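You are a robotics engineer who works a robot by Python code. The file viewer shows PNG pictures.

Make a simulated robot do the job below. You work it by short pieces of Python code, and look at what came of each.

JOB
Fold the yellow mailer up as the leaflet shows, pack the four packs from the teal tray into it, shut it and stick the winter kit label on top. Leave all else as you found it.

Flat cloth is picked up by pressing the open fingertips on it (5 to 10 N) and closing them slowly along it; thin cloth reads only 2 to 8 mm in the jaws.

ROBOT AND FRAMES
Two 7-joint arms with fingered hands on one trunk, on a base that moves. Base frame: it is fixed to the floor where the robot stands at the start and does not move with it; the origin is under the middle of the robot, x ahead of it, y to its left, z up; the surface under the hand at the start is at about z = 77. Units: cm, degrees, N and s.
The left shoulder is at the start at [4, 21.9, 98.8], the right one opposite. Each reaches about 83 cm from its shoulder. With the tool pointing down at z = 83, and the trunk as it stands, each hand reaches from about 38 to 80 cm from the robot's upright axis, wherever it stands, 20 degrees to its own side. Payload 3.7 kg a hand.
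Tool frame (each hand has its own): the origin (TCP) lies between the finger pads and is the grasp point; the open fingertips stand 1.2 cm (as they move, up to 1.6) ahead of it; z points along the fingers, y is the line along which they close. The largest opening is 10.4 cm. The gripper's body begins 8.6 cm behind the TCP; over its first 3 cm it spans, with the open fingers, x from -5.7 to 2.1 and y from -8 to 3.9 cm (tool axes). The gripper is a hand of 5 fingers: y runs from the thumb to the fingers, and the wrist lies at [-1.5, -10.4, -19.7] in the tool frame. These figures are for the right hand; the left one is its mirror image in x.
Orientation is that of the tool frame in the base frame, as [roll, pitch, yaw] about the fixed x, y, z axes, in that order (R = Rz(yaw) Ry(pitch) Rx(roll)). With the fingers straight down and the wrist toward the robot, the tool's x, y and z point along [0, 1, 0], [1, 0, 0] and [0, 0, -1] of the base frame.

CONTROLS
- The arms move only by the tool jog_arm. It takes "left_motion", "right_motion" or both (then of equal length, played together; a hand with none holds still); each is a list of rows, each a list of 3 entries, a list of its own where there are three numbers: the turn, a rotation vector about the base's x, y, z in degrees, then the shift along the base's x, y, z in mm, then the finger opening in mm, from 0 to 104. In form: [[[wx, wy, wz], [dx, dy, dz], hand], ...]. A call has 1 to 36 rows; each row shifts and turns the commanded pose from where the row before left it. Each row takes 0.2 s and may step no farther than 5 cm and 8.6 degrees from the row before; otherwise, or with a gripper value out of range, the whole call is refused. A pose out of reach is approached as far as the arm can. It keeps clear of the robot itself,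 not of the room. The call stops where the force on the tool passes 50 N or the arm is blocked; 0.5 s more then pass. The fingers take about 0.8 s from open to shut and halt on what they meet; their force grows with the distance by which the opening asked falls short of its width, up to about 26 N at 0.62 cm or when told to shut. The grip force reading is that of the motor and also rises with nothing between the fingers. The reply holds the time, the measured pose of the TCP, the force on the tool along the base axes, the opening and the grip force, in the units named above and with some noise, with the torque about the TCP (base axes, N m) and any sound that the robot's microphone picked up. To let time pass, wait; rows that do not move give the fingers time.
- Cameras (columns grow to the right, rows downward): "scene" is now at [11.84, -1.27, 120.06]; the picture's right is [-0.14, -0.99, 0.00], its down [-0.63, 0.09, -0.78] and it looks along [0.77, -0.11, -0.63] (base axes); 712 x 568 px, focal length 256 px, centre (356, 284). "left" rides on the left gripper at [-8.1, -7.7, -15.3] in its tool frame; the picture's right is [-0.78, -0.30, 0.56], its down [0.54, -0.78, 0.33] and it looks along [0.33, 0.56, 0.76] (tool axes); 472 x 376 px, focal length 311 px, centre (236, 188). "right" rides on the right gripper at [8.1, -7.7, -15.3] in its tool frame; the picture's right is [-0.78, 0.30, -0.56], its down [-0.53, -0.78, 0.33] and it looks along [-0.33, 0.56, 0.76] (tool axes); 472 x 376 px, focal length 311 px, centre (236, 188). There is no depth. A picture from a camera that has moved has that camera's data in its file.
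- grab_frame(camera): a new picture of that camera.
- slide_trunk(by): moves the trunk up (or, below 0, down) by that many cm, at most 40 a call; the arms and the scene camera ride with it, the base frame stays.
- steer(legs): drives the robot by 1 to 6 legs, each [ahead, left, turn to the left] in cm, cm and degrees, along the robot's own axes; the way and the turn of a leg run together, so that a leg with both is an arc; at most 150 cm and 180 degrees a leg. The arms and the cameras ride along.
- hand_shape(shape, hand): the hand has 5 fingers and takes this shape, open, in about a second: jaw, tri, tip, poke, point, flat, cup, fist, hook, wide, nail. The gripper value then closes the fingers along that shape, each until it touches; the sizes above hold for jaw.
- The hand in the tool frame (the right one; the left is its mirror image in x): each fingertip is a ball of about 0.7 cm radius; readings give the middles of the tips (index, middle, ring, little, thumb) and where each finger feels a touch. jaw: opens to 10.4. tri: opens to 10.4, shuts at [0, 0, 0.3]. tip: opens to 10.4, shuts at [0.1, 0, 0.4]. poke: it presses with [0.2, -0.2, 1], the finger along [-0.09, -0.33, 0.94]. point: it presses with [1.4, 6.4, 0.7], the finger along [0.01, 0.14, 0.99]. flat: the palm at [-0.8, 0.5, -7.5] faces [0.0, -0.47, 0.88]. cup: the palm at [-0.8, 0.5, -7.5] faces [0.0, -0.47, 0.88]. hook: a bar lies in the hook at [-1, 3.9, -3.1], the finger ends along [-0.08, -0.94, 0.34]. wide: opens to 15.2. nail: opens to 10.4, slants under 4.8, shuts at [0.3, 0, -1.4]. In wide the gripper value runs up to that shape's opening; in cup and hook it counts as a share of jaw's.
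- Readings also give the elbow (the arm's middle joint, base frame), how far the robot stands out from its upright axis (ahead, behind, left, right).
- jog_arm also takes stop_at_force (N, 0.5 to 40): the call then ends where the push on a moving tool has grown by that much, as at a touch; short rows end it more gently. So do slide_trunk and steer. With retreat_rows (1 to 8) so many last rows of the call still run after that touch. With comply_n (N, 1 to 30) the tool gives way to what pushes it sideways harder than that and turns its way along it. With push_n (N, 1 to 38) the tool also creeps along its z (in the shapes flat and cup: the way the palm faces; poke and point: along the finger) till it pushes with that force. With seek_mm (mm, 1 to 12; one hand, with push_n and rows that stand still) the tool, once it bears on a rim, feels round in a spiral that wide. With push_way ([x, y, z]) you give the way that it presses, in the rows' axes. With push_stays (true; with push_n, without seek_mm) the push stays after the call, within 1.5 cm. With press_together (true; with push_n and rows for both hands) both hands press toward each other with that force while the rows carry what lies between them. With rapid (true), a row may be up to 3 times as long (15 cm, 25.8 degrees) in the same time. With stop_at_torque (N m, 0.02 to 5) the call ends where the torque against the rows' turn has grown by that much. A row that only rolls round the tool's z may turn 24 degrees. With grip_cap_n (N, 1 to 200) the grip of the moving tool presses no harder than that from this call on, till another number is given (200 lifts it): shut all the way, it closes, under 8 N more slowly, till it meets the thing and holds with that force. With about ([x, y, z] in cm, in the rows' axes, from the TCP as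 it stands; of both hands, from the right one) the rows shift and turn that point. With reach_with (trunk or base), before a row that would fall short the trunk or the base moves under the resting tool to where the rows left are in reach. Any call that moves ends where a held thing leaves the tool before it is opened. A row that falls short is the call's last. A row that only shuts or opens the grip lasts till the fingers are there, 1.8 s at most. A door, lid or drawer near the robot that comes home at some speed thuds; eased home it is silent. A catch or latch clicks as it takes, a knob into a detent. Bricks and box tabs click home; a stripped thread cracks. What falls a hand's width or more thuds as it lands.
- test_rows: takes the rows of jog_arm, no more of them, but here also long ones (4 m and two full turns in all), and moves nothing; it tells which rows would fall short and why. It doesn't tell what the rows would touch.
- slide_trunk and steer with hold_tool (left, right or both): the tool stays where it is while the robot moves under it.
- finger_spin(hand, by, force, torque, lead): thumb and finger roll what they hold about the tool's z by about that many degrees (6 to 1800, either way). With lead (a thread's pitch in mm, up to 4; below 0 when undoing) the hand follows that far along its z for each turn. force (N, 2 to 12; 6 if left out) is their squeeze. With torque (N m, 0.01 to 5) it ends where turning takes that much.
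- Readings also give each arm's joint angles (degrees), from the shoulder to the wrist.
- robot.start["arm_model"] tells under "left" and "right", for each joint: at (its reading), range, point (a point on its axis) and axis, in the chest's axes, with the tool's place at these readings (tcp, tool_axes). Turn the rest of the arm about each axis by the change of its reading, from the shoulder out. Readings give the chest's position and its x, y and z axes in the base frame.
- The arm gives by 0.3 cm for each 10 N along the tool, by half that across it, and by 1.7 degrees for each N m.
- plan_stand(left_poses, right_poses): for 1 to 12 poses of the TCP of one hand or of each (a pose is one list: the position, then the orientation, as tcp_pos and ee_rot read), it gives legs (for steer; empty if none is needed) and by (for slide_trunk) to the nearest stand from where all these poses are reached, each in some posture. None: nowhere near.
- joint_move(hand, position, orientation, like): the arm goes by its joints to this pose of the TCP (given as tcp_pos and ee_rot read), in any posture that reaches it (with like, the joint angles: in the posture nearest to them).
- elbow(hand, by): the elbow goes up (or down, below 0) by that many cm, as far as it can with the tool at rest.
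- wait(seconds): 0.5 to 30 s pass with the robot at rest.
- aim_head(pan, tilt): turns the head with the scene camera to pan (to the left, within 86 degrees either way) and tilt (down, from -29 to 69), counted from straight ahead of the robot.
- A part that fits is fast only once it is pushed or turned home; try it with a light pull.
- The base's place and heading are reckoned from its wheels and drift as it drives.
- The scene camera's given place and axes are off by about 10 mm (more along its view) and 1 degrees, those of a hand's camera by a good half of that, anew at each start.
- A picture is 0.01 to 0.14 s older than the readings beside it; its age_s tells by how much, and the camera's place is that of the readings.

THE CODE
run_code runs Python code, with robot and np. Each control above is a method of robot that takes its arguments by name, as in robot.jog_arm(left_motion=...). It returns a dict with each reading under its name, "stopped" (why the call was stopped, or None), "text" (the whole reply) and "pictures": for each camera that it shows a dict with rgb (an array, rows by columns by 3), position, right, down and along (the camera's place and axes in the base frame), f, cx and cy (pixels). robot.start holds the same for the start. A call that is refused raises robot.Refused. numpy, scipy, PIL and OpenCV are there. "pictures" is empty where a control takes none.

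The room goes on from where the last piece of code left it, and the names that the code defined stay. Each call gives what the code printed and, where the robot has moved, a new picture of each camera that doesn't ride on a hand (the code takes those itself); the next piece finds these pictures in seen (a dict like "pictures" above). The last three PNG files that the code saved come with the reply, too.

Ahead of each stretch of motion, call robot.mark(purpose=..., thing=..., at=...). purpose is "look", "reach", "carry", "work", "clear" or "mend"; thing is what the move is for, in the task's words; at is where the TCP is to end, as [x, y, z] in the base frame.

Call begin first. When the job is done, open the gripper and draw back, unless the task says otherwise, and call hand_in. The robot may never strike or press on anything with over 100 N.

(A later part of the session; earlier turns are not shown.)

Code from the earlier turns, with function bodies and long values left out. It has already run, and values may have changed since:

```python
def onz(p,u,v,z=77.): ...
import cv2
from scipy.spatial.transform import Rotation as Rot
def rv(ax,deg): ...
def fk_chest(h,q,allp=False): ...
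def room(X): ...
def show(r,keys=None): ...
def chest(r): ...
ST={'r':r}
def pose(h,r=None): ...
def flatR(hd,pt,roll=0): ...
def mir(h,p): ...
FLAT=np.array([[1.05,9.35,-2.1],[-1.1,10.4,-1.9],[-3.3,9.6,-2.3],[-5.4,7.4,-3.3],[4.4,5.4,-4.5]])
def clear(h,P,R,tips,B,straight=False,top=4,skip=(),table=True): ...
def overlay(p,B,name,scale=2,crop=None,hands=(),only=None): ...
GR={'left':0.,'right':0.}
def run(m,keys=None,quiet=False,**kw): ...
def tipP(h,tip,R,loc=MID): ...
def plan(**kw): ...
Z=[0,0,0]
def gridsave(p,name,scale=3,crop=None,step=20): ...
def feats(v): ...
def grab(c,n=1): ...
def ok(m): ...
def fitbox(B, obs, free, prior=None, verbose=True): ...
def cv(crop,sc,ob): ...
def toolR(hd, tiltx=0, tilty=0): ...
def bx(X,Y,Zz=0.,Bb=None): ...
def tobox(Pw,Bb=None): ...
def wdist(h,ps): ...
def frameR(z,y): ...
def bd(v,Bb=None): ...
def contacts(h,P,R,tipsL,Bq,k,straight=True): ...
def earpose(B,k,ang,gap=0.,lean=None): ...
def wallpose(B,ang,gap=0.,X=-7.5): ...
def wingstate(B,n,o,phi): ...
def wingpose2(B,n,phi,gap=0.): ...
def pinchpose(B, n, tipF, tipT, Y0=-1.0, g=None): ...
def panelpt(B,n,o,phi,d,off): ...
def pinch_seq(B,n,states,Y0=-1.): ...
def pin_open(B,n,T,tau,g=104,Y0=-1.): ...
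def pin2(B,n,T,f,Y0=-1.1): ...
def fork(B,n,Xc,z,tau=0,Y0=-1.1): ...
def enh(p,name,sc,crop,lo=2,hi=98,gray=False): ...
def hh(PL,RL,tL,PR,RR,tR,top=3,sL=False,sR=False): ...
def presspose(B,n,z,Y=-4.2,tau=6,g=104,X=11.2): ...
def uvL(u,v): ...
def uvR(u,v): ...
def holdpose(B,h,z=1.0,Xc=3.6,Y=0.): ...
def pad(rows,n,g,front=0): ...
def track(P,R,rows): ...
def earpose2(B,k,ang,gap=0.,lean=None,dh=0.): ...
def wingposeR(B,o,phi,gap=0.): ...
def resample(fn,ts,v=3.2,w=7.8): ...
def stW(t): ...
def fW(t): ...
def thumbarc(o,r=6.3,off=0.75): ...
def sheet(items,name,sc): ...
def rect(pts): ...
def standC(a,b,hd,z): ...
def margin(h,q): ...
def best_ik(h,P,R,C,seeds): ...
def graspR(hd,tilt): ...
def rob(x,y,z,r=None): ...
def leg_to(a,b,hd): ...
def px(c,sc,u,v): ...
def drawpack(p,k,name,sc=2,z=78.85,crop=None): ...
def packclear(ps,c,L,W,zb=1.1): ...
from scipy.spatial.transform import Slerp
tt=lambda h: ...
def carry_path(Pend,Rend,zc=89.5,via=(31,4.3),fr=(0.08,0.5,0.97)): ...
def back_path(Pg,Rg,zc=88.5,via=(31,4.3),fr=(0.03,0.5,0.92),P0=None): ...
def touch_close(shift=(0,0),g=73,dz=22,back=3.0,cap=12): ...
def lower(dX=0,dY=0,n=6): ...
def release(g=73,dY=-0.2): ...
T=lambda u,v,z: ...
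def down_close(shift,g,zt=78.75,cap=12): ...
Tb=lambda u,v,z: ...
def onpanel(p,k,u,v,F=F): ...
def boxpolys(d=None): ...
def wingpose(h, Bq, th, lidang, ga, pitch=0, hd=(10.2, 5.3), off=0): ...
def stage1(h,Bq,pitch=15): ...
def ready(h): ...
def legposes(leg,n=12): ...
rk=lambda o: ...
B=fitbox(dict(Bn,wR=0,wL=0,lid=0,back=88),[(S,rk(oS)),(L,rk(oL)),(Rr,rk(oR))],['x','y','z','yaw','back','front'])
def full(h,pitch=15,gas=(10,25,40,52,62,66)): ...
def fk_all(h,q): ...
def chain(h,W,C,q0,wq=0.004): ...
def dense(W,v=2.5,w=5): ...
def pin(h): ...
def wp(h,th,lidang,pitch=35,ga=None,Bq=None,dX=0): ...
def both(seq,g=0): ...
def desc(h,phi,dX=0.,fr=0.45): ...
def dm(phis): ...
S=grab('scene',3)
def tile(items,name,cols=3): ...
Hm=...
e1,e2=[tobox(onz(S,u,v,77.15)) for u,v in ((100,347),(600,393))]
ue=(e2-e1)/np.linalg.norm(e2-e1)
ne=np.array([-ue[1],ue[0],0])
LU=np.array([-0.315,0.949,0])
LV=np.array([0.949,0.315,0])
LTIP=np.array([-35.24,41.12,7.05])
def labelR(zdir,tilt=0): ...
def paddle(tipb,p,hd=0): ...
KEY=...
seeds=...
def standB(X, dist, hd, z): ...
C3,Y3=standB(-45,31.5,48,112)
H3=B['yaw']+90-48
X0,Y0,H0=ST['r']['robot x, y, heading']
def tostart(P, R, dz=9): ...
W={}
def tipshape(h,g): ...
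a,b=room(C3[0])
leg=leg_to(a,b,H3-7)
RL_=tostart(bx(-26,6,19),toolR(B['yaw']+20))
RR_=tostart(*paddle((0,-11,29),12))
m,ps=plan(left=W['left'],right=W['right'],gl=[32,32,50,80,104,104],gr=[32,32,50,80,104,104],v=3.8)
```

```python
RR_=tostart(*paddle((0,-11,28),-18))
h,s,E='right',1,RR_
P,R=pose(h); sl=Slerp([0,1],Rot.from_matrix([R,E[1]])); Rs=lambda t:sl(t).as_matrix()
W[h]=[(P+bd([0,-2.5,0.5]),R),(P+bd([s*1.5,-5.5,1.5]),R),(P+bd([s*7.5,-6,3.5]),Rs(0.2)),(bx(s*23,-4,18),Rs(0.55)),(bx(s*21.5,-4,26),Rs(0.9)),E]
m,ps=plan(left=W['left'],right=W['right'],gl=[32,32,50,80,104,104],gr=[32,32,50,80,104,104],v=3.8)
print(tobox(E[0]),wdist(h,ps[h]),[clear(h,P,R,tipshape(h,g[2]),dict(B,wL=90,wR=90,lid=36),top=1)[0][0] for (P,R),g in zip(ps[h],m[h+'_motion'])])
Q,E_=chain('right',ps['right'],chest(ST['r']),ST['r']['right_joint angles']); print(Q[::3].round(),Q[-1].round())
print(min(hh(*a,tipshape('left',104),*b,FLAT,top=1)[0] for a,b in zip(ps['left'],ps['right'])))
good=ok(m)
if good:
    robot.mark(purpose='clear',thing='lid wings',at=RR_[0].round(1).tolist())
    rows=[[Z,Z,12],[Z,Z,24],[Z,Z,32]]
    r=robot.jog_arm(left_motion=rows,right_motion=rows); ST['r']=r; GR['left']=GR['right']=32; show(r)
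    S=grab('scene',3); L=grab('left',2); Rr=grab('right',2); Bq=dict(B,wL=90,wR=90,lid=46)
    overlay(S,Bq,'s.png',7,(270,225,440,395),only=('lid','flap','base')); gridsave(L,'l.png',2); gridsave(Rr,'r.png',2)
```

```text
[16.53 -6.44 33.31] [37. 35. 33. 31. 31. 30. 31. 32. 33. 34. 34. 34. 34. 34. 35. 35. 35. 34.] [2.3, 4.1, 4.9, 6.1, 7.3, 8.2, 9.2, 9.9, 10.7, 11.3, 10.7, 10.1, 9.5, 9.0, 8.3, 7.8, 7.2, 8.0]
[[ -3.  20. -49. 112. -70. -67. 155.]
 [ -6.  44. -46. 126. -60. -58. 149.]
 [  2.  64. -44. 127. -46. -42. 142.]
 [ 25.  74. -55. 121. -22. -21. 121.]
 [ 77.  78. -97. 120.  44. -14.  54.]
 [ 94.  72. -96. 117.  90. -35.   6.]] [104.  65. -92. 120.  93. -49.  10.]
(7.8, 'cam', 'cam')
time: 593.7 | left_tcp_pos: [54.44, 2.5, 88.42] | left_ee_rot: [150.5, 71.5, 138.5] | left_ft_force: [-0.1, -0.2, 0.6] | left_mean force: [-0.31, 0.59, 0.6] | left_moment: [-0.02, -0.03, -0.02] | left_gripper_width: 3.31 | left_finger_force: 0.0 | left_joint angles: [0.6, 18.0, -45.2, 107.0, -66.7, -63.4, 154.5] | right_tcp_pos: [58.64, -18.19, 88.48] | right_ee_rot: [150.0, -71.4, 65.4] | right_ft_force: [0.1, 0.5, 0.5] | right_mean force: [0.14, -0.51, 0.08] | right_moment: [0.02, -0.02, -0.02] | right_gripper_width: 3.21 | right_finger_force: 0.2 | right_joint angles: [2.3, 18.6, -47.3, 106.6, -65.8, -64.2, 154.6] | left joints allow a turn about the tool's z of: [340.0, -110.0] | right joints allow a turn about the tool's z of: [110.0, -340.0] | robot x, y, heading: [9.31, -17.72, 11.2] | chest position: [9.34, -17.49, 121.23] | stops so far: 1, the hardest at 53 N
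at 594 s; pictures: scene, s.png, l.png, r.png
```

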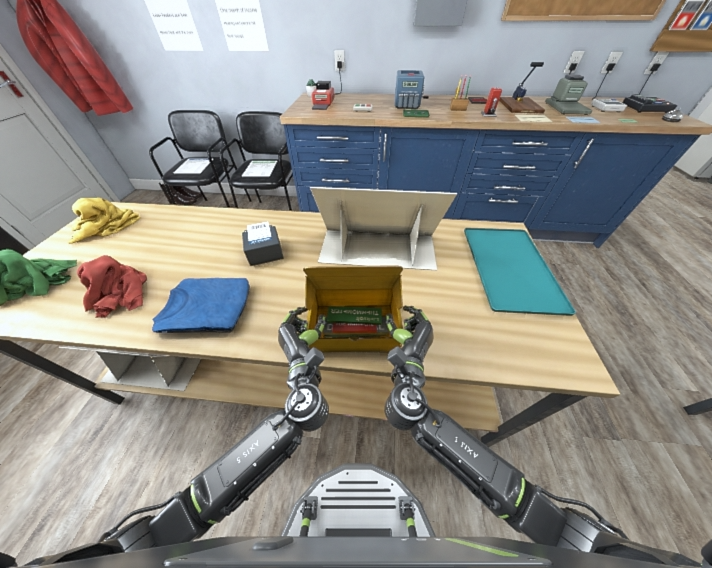

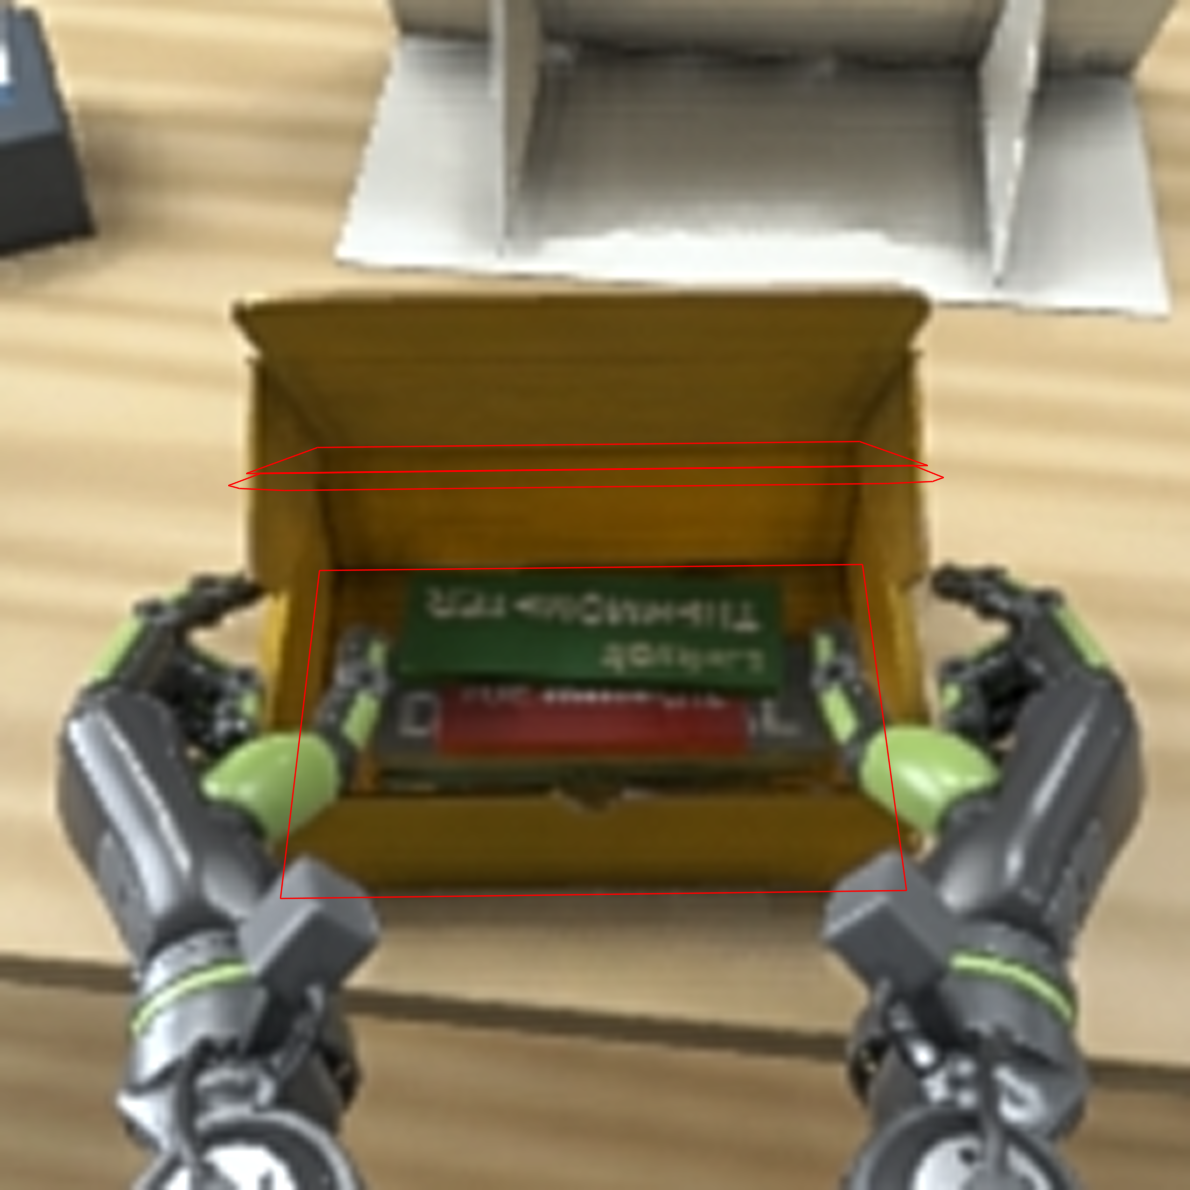

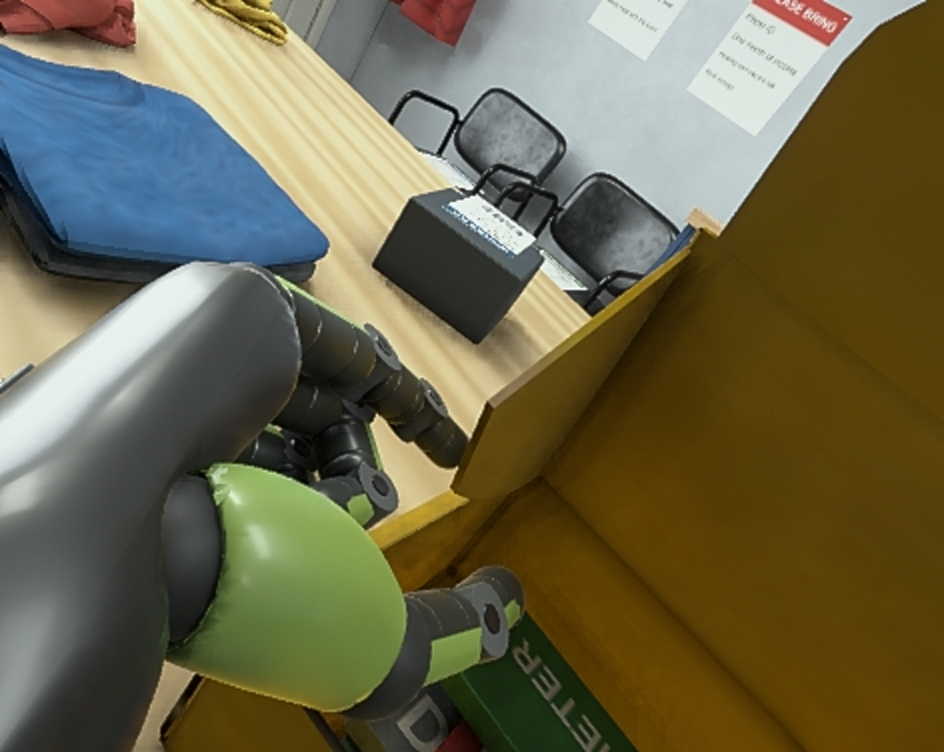

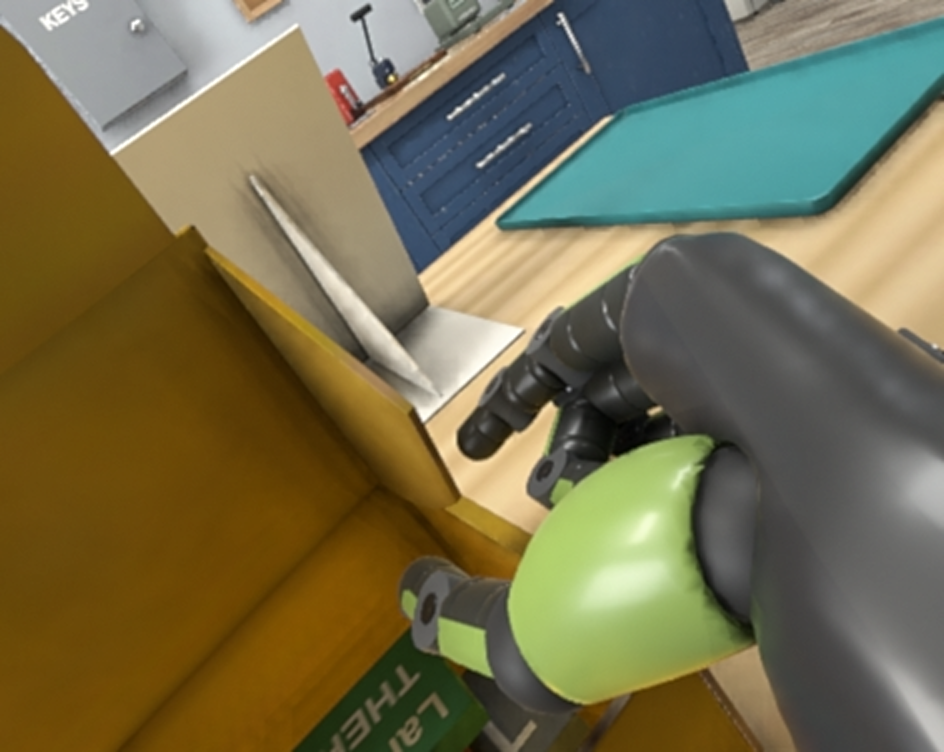

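```python
L=grab('left',6); Rr=grab('right',6); S=grab('scene',4)
ca=(170,95,370,320); cb=(70,95,280,320)
gridsave(L,'l.png',6,ca); gridsave(Rr,'r.png',6,cb); gridsave(S,'s.png',10,(290,255,420,365))
```

```text
at 594 s; pictures: l.png, r.png, s.png
```

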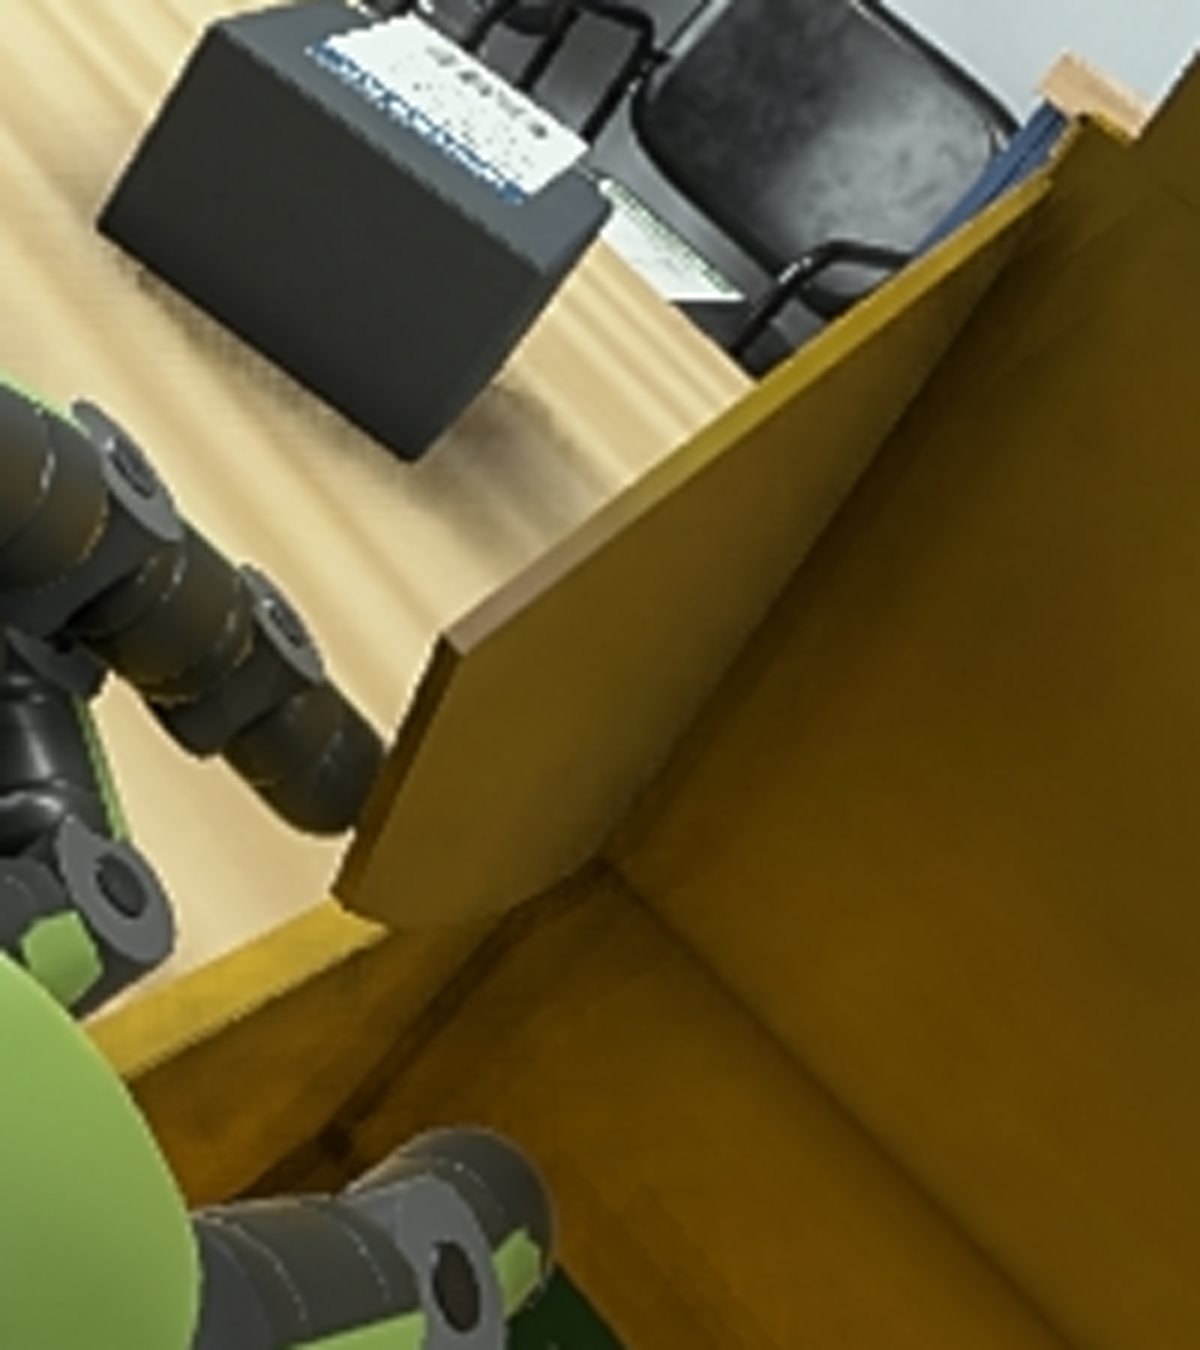

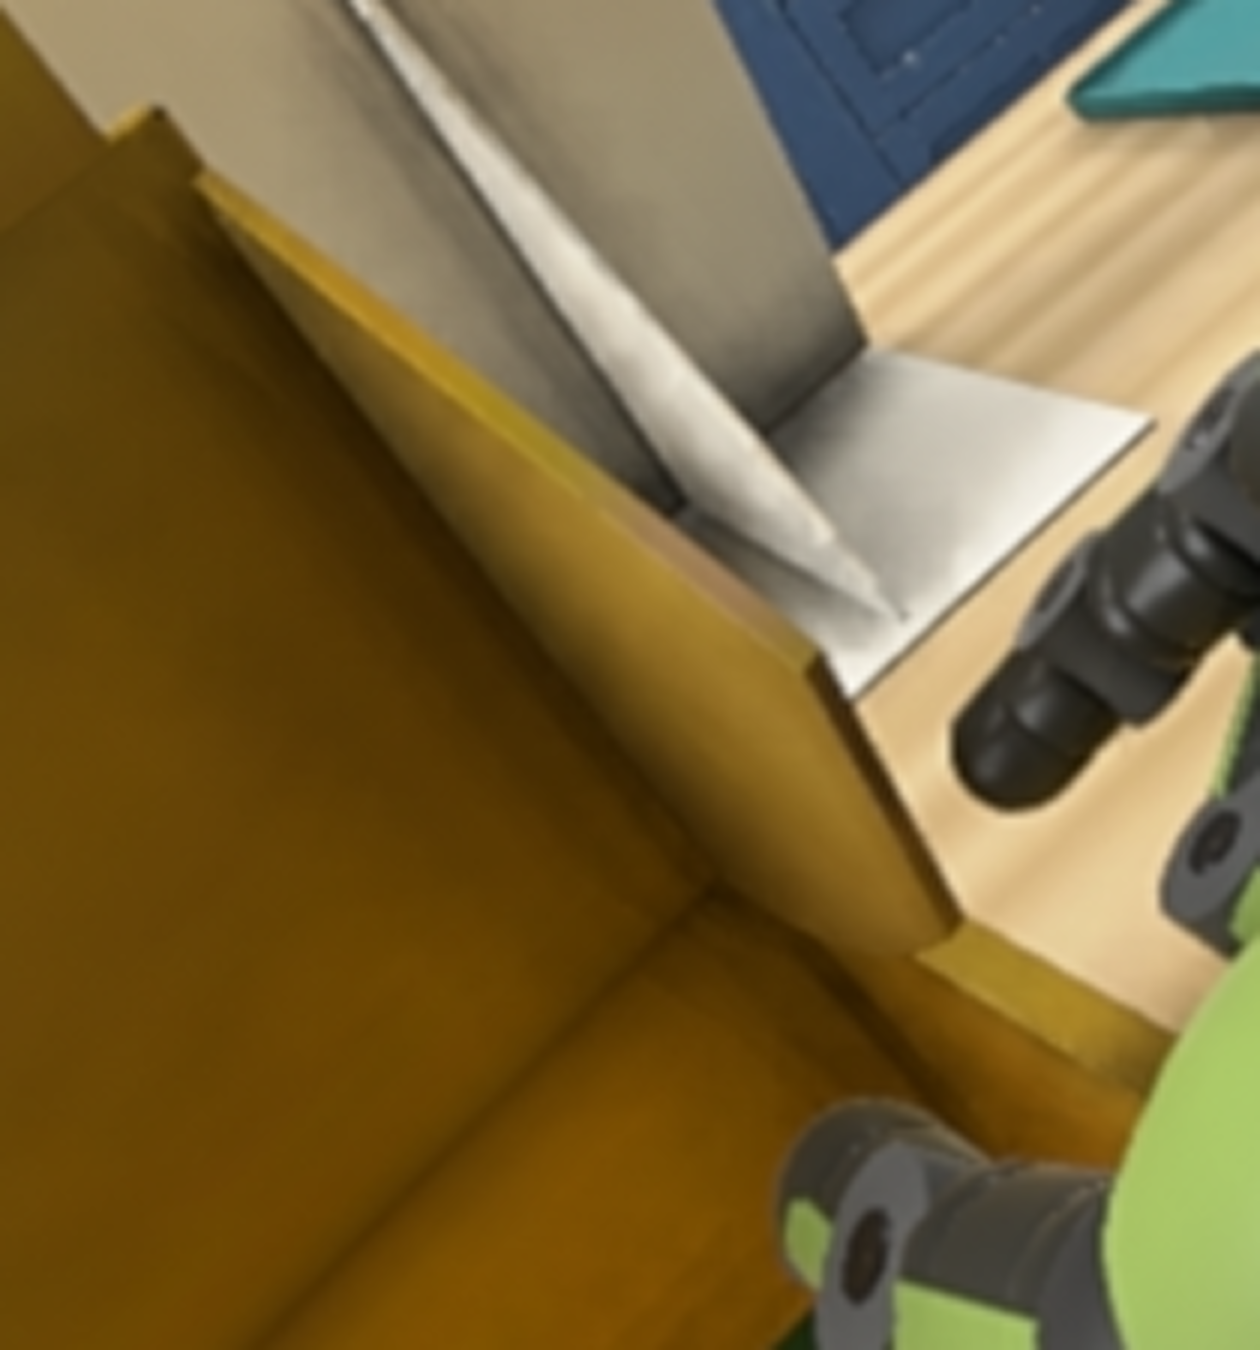

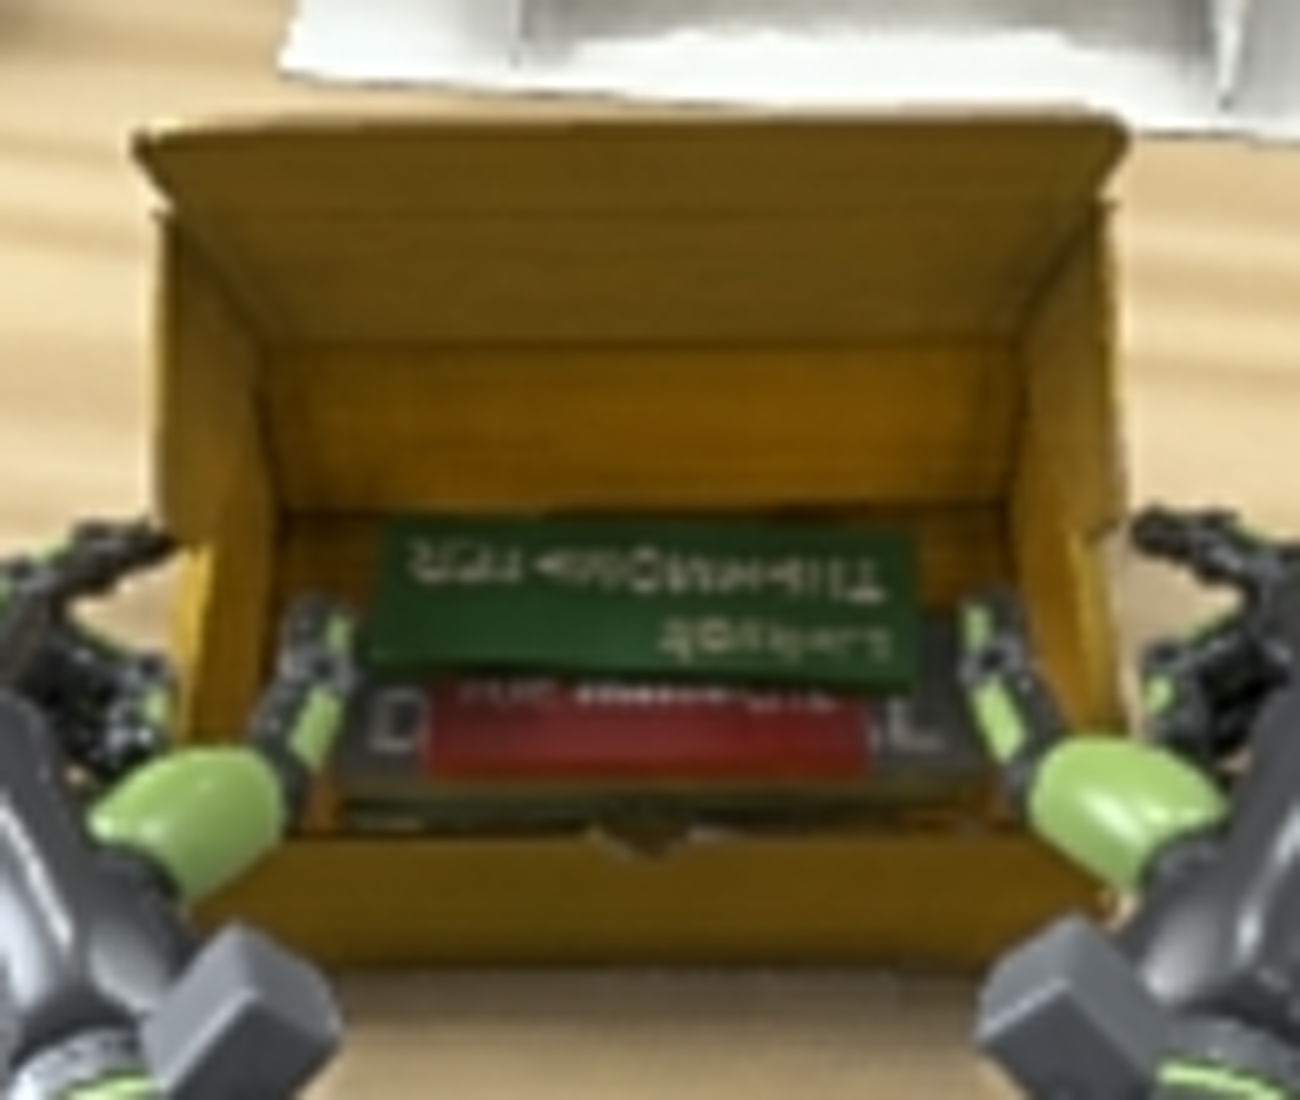

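```python
r=robot.wait(seconds=2); ST['r']=r
L2=grab('left',6); R2=grab('right',6)
def pair(a,b,crop,sc,name):
    tile([(a,crop,sc),(b,crop,sc)],name,2)
pair(L,L2,(205,180,305,280),7,'l.png'); pair(Rr,R2,(160,180,260,280),7,'r.png')
obL=cv(ca,6,{('wL',11.55,6.75):(450,645),('wL',6.2,6.75):(338,895),('lid',-11.05,14.9):(1080,115),('wL',14.1,0):(1045,185)})
obR=cv(cb,6,{('wR',-11.55,6.75):(812,660),('wR',-6.2,6.75):(958,922),('lid',11.05,14.9):(158,108),('wR',-14.1,0):(200,180)})
obS=cv((290,255),10,{('lid',-11.05,14.9):(155,212),('lid',11.05,14.9):(1112,203)})
Bq=fitbox(dict(B,lid=34,wL=85,wR=85),[(L,obL),(Rr,obR),(S,obS)],['x','y','lid','wL','wR'])
```

```text
{'x': 59.76, 'y': -6.81, 'lid': 32.47, 'wL': 88.45, 'wR': 85.13} res [1.8 1.2 2.1 1.4 0.6 2.6 0.  3.1 2.2 1.1 1.4 0.9 0.3 1.1 0.9 0.8 0.5 0.1 1.1 0. ]
at 596 s; pictures: scene, l.png, r.png
```

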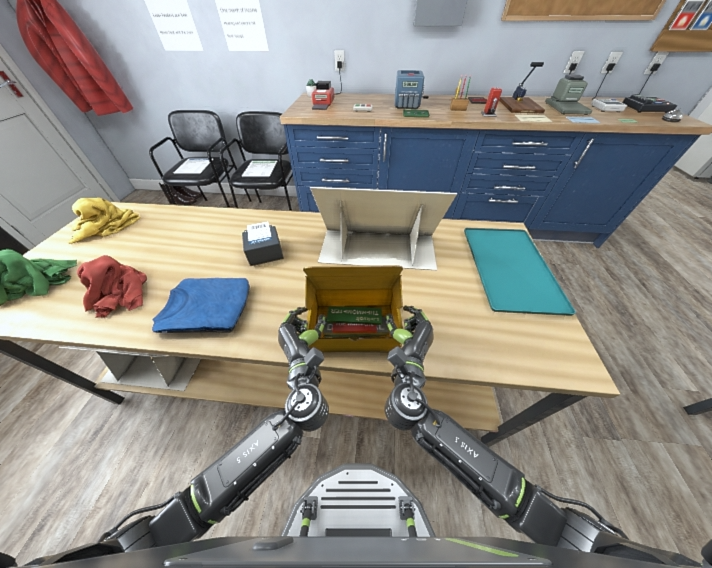

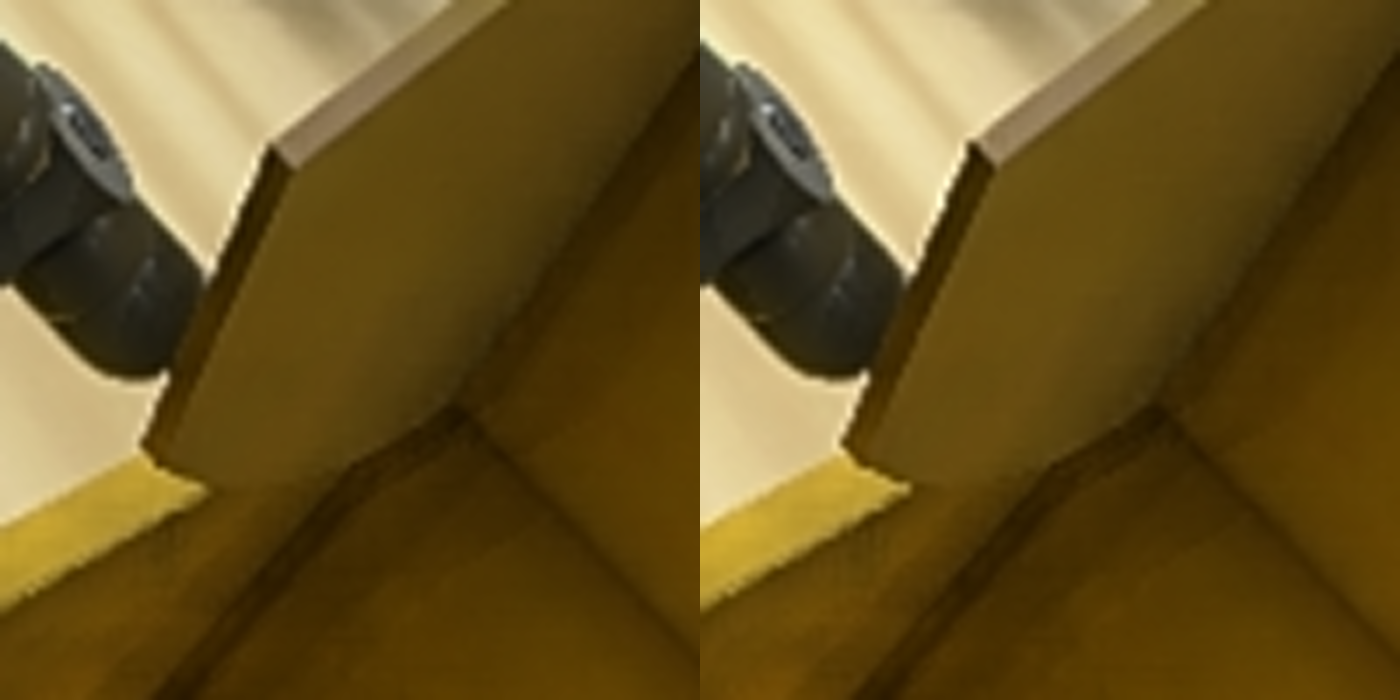

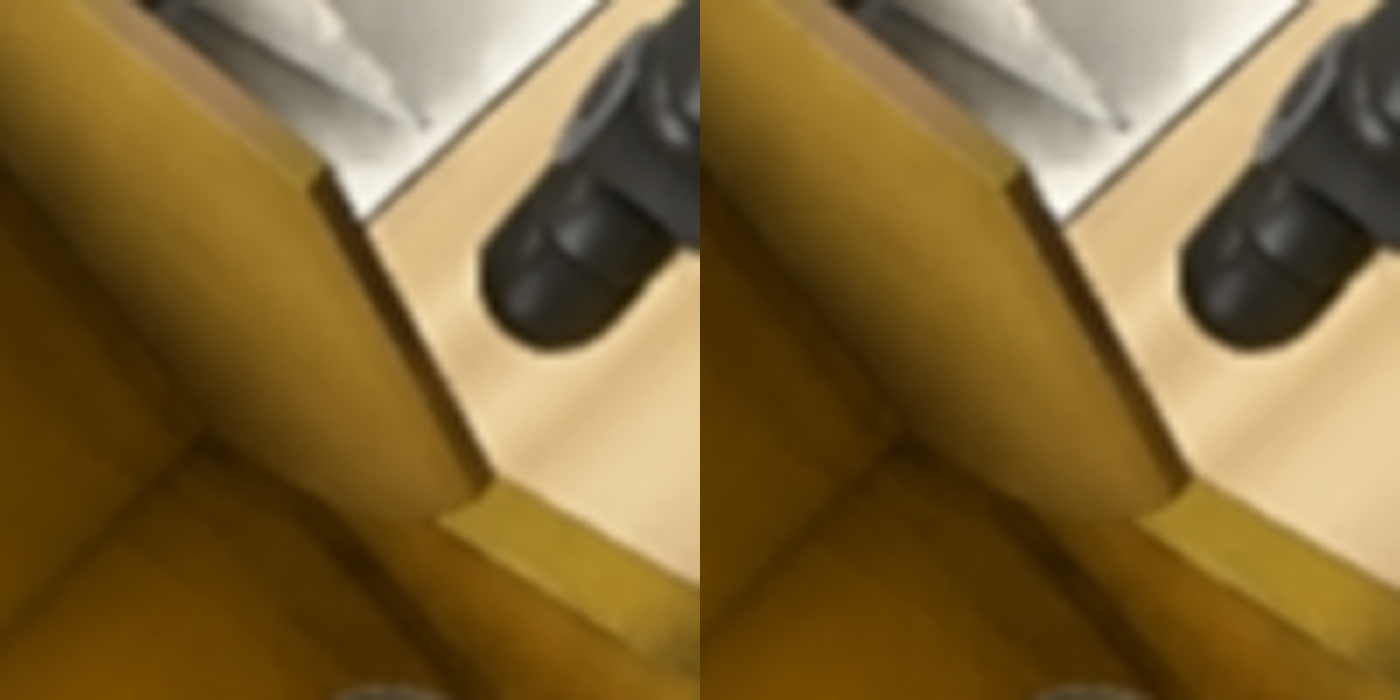

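```python
B=dict(B,lid=32.5,wL=87,wR=87)
m,ps=plan(left=W['left'],right=W['right'],gl=[32,32,50,80,104,104],gr=[32,32,50,80,104,104],v=3.8)
cl_=min(min(clear(h,P,R,tipshape(h,g[2]),B,top=1)[0] for (P,R),g in zip(ps[h],m[h+'_motion'])) for h in W); print(cl_)
if ok(m):
    r=run(m)
    if not r['stopped']:
        r=robot.hand_shape(shape='flat',hand='right'); ST['r']=r; GR['right']=104; print(r['right_fingertips'],r['stands out'])
S=grab('scene',3); overlay(S,B,'s.png',4,(200,170,520,410),only=('lid','flap','base'))
```

```text
(1.6, 'wL', 'idxtip')
time: 599.8 | left_tcp_pos: [49.04, 11.61, 105.6] | left_ee_rot: [-179.9, 0.1, 79.2] | left_ft_force: [0.5, 0.5, 0.7] | left_moment: [0.03, 0.02, -0.02] | left_gripper_width: 9.56 | left_finger_force: 0.1 | left_joint angles: [65.3, 61.7, -52.5, 125.0, 67.5, -79.0, 35.7] | right_tcp_pos: [56.37, -23.77, 110.17] | right_ee_rot: [170.0, -0.3, 149.1] | right_ft_force: [-0.4, -1.3, 0.0] | right_moment: [-0.04, 0.01, 0.01] | right_gripper_width: 9.34 | right_finger_force: 0.0 | right_joint angles: [104.6, 64.5, -94.4, 121.1, 91.4, -47.8, 11.8] | left joints allow a turn about the tool's z of: [200.0, -150.0] | right joints allow a turn about the tool's z of: [150.0, -180.0] | robot x, y, heading: [9.31, -17.72, 11.2] | chest position: [9.48, -17.41, 121.55] | stops so far: 1, the hardest at 53 N
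[[1.23, 9.45, -2.2], [-1.12, 10.0, -1.26], [-3.18, 8.89, -1.64], [-5.69, 6.58, -2.65], [4.85, 5.17, -4.41]] [54.3, 30.4, 56.5, 56.3]
at 601 s; pictures: scene, s.png
```

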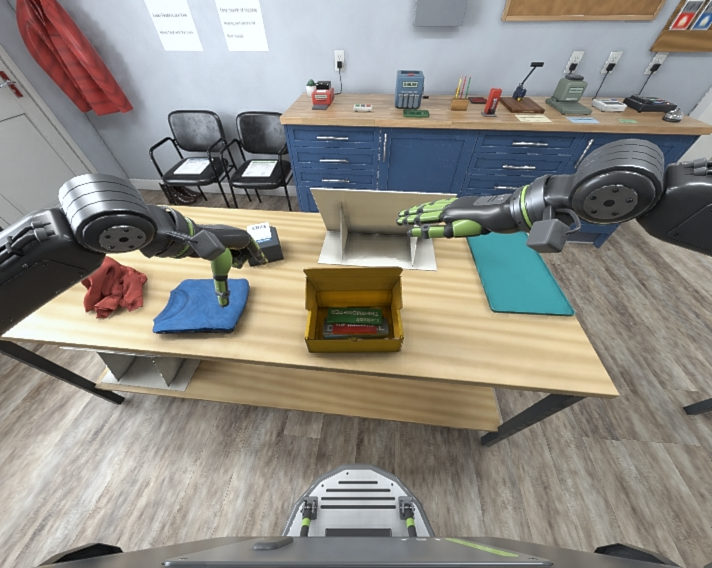

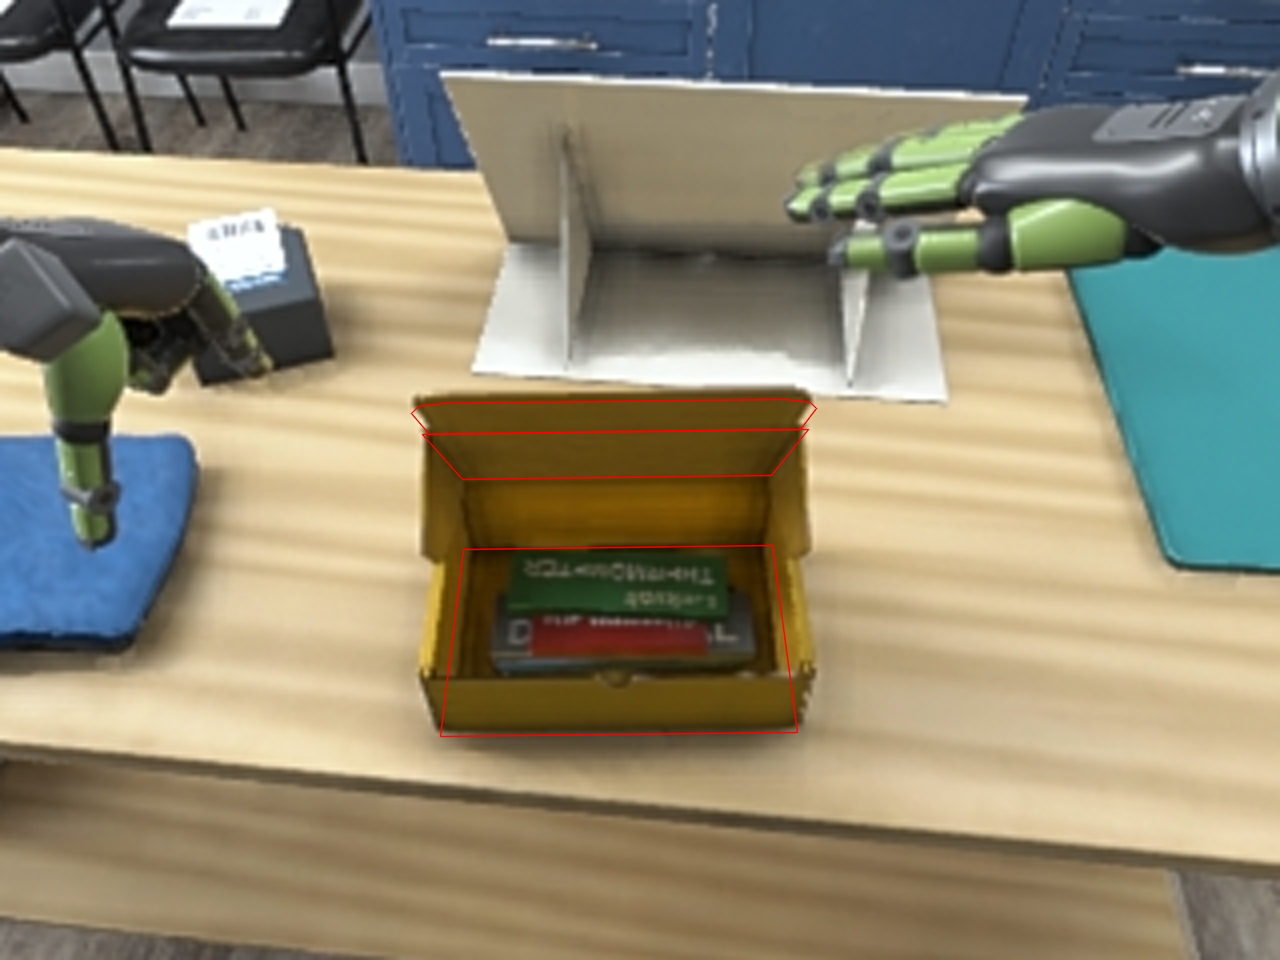

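```python
robot.mark(purpose='reach',thing='tuck flap of the lid',at=paddle((0,-11,28),-18)[0].round(1).tolist())
r=robot.steer(legs=[leg]); ST['r']=r; show(r)
S=grab('scene',4); L=grab('left',3); Rr=grab('right',3)
overlay(S,B,'s.png',2); overlay(L,B,'l.png',2); overlay(Rr,B,'r.png',2)
```

```text
time: 605.0 | left_tcp_pos: [59.85, 21.46, 105.61] | left_ee_rot: [180.0, 0.2, 34.8] | left_ft_force: [1.1, 0.8, 0.4] | left_moment: [-0.01, 0.03, 0.03] | left_gripper_width: 9.56 | left_finger_force: 0.1 | left_joint angles: [65.2, 61.6, -52.4, 125.0, 67.4, -79.0, 35.9] | right_tcp_pos: [40.55, -8.85, 110.14] | right_ee_rot: [169.9, -0.2, 104.8] | right_ft_force: [-0.5, -1.0, -0.3] | right_moment: [0.0, -0.02, 0.02] | right_gripper_width: 0.0 | right_finger_force: 0.1 | right_joint angles: [104.6, 64.6, -94.4, 121.0, 91.4, -47.7, 11.8] | robot x, y, heading: [11.21, 28.42, -32.8] | chest position: [11.32, 28.22, 121.48] | stops so far: 1, the hardest at 53 N
at 607 s; pictures: scene, s.png, l.png, r.png
```

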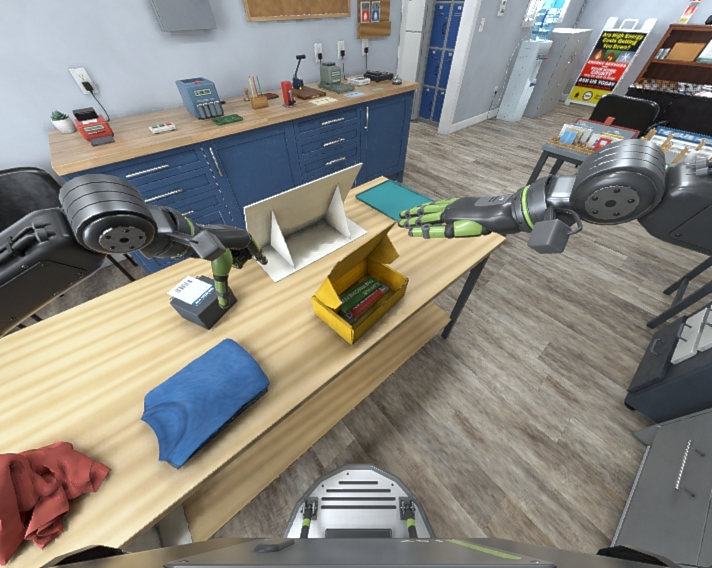

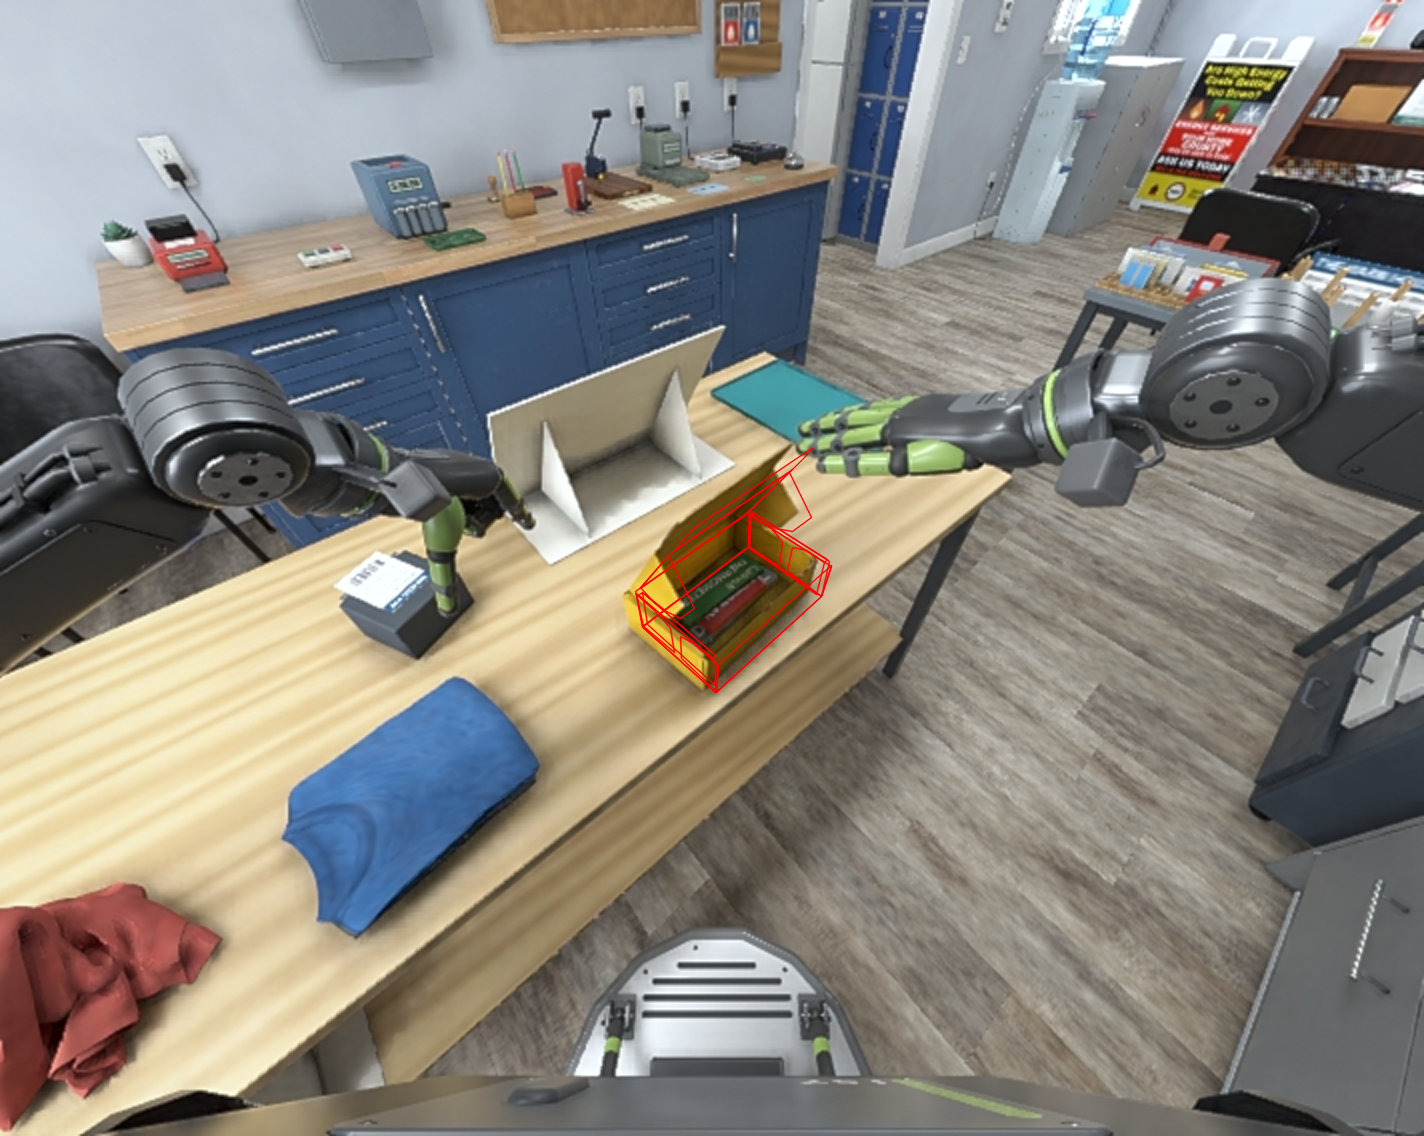

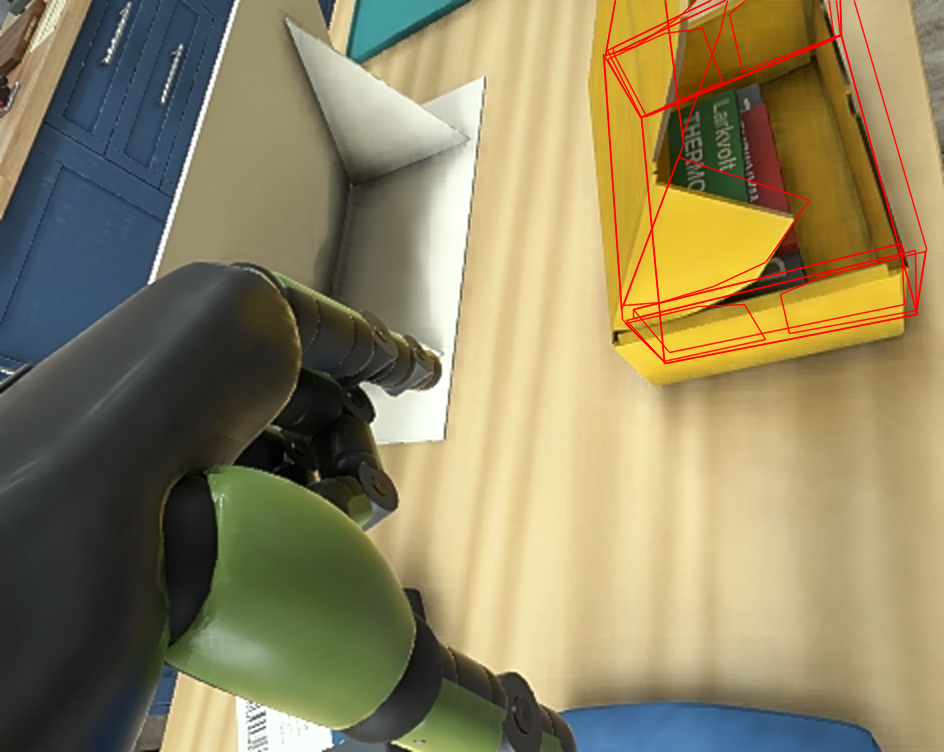

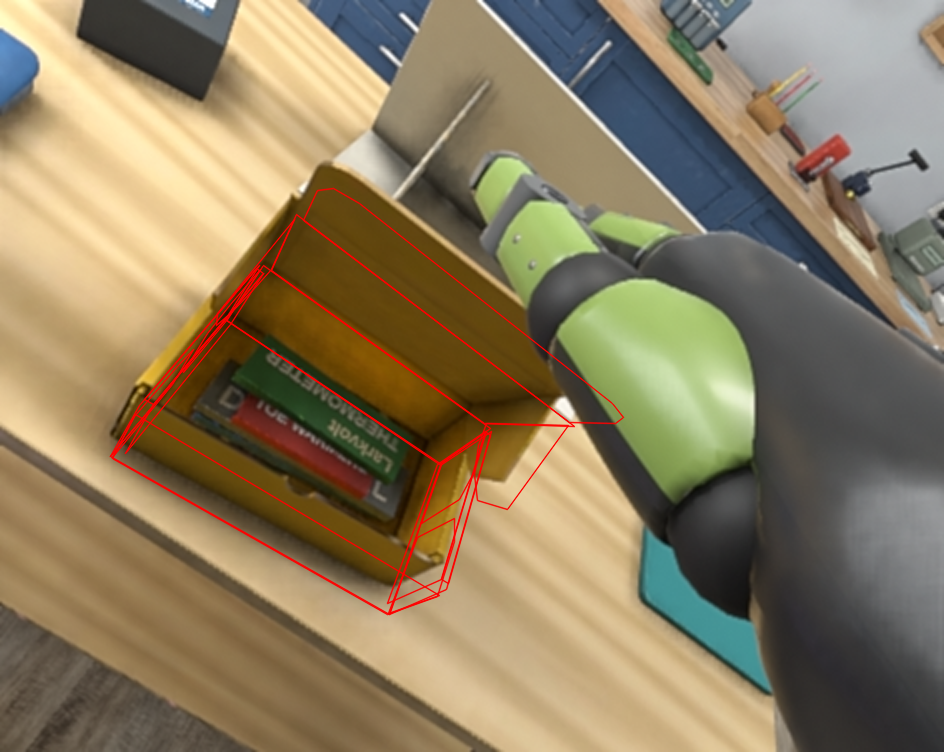

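```python
cs=(300,210,430,355); cl=(280,0,472,205); cr2=(45,70,305,310)
gridsave(S,'s.png',9,cs); gridsave(L,'l.png',6,cl); gridsave(Rr,'r.png',5,cr2)
```

```text
at 607 s; pictures: s.png, l.png, r.png
```

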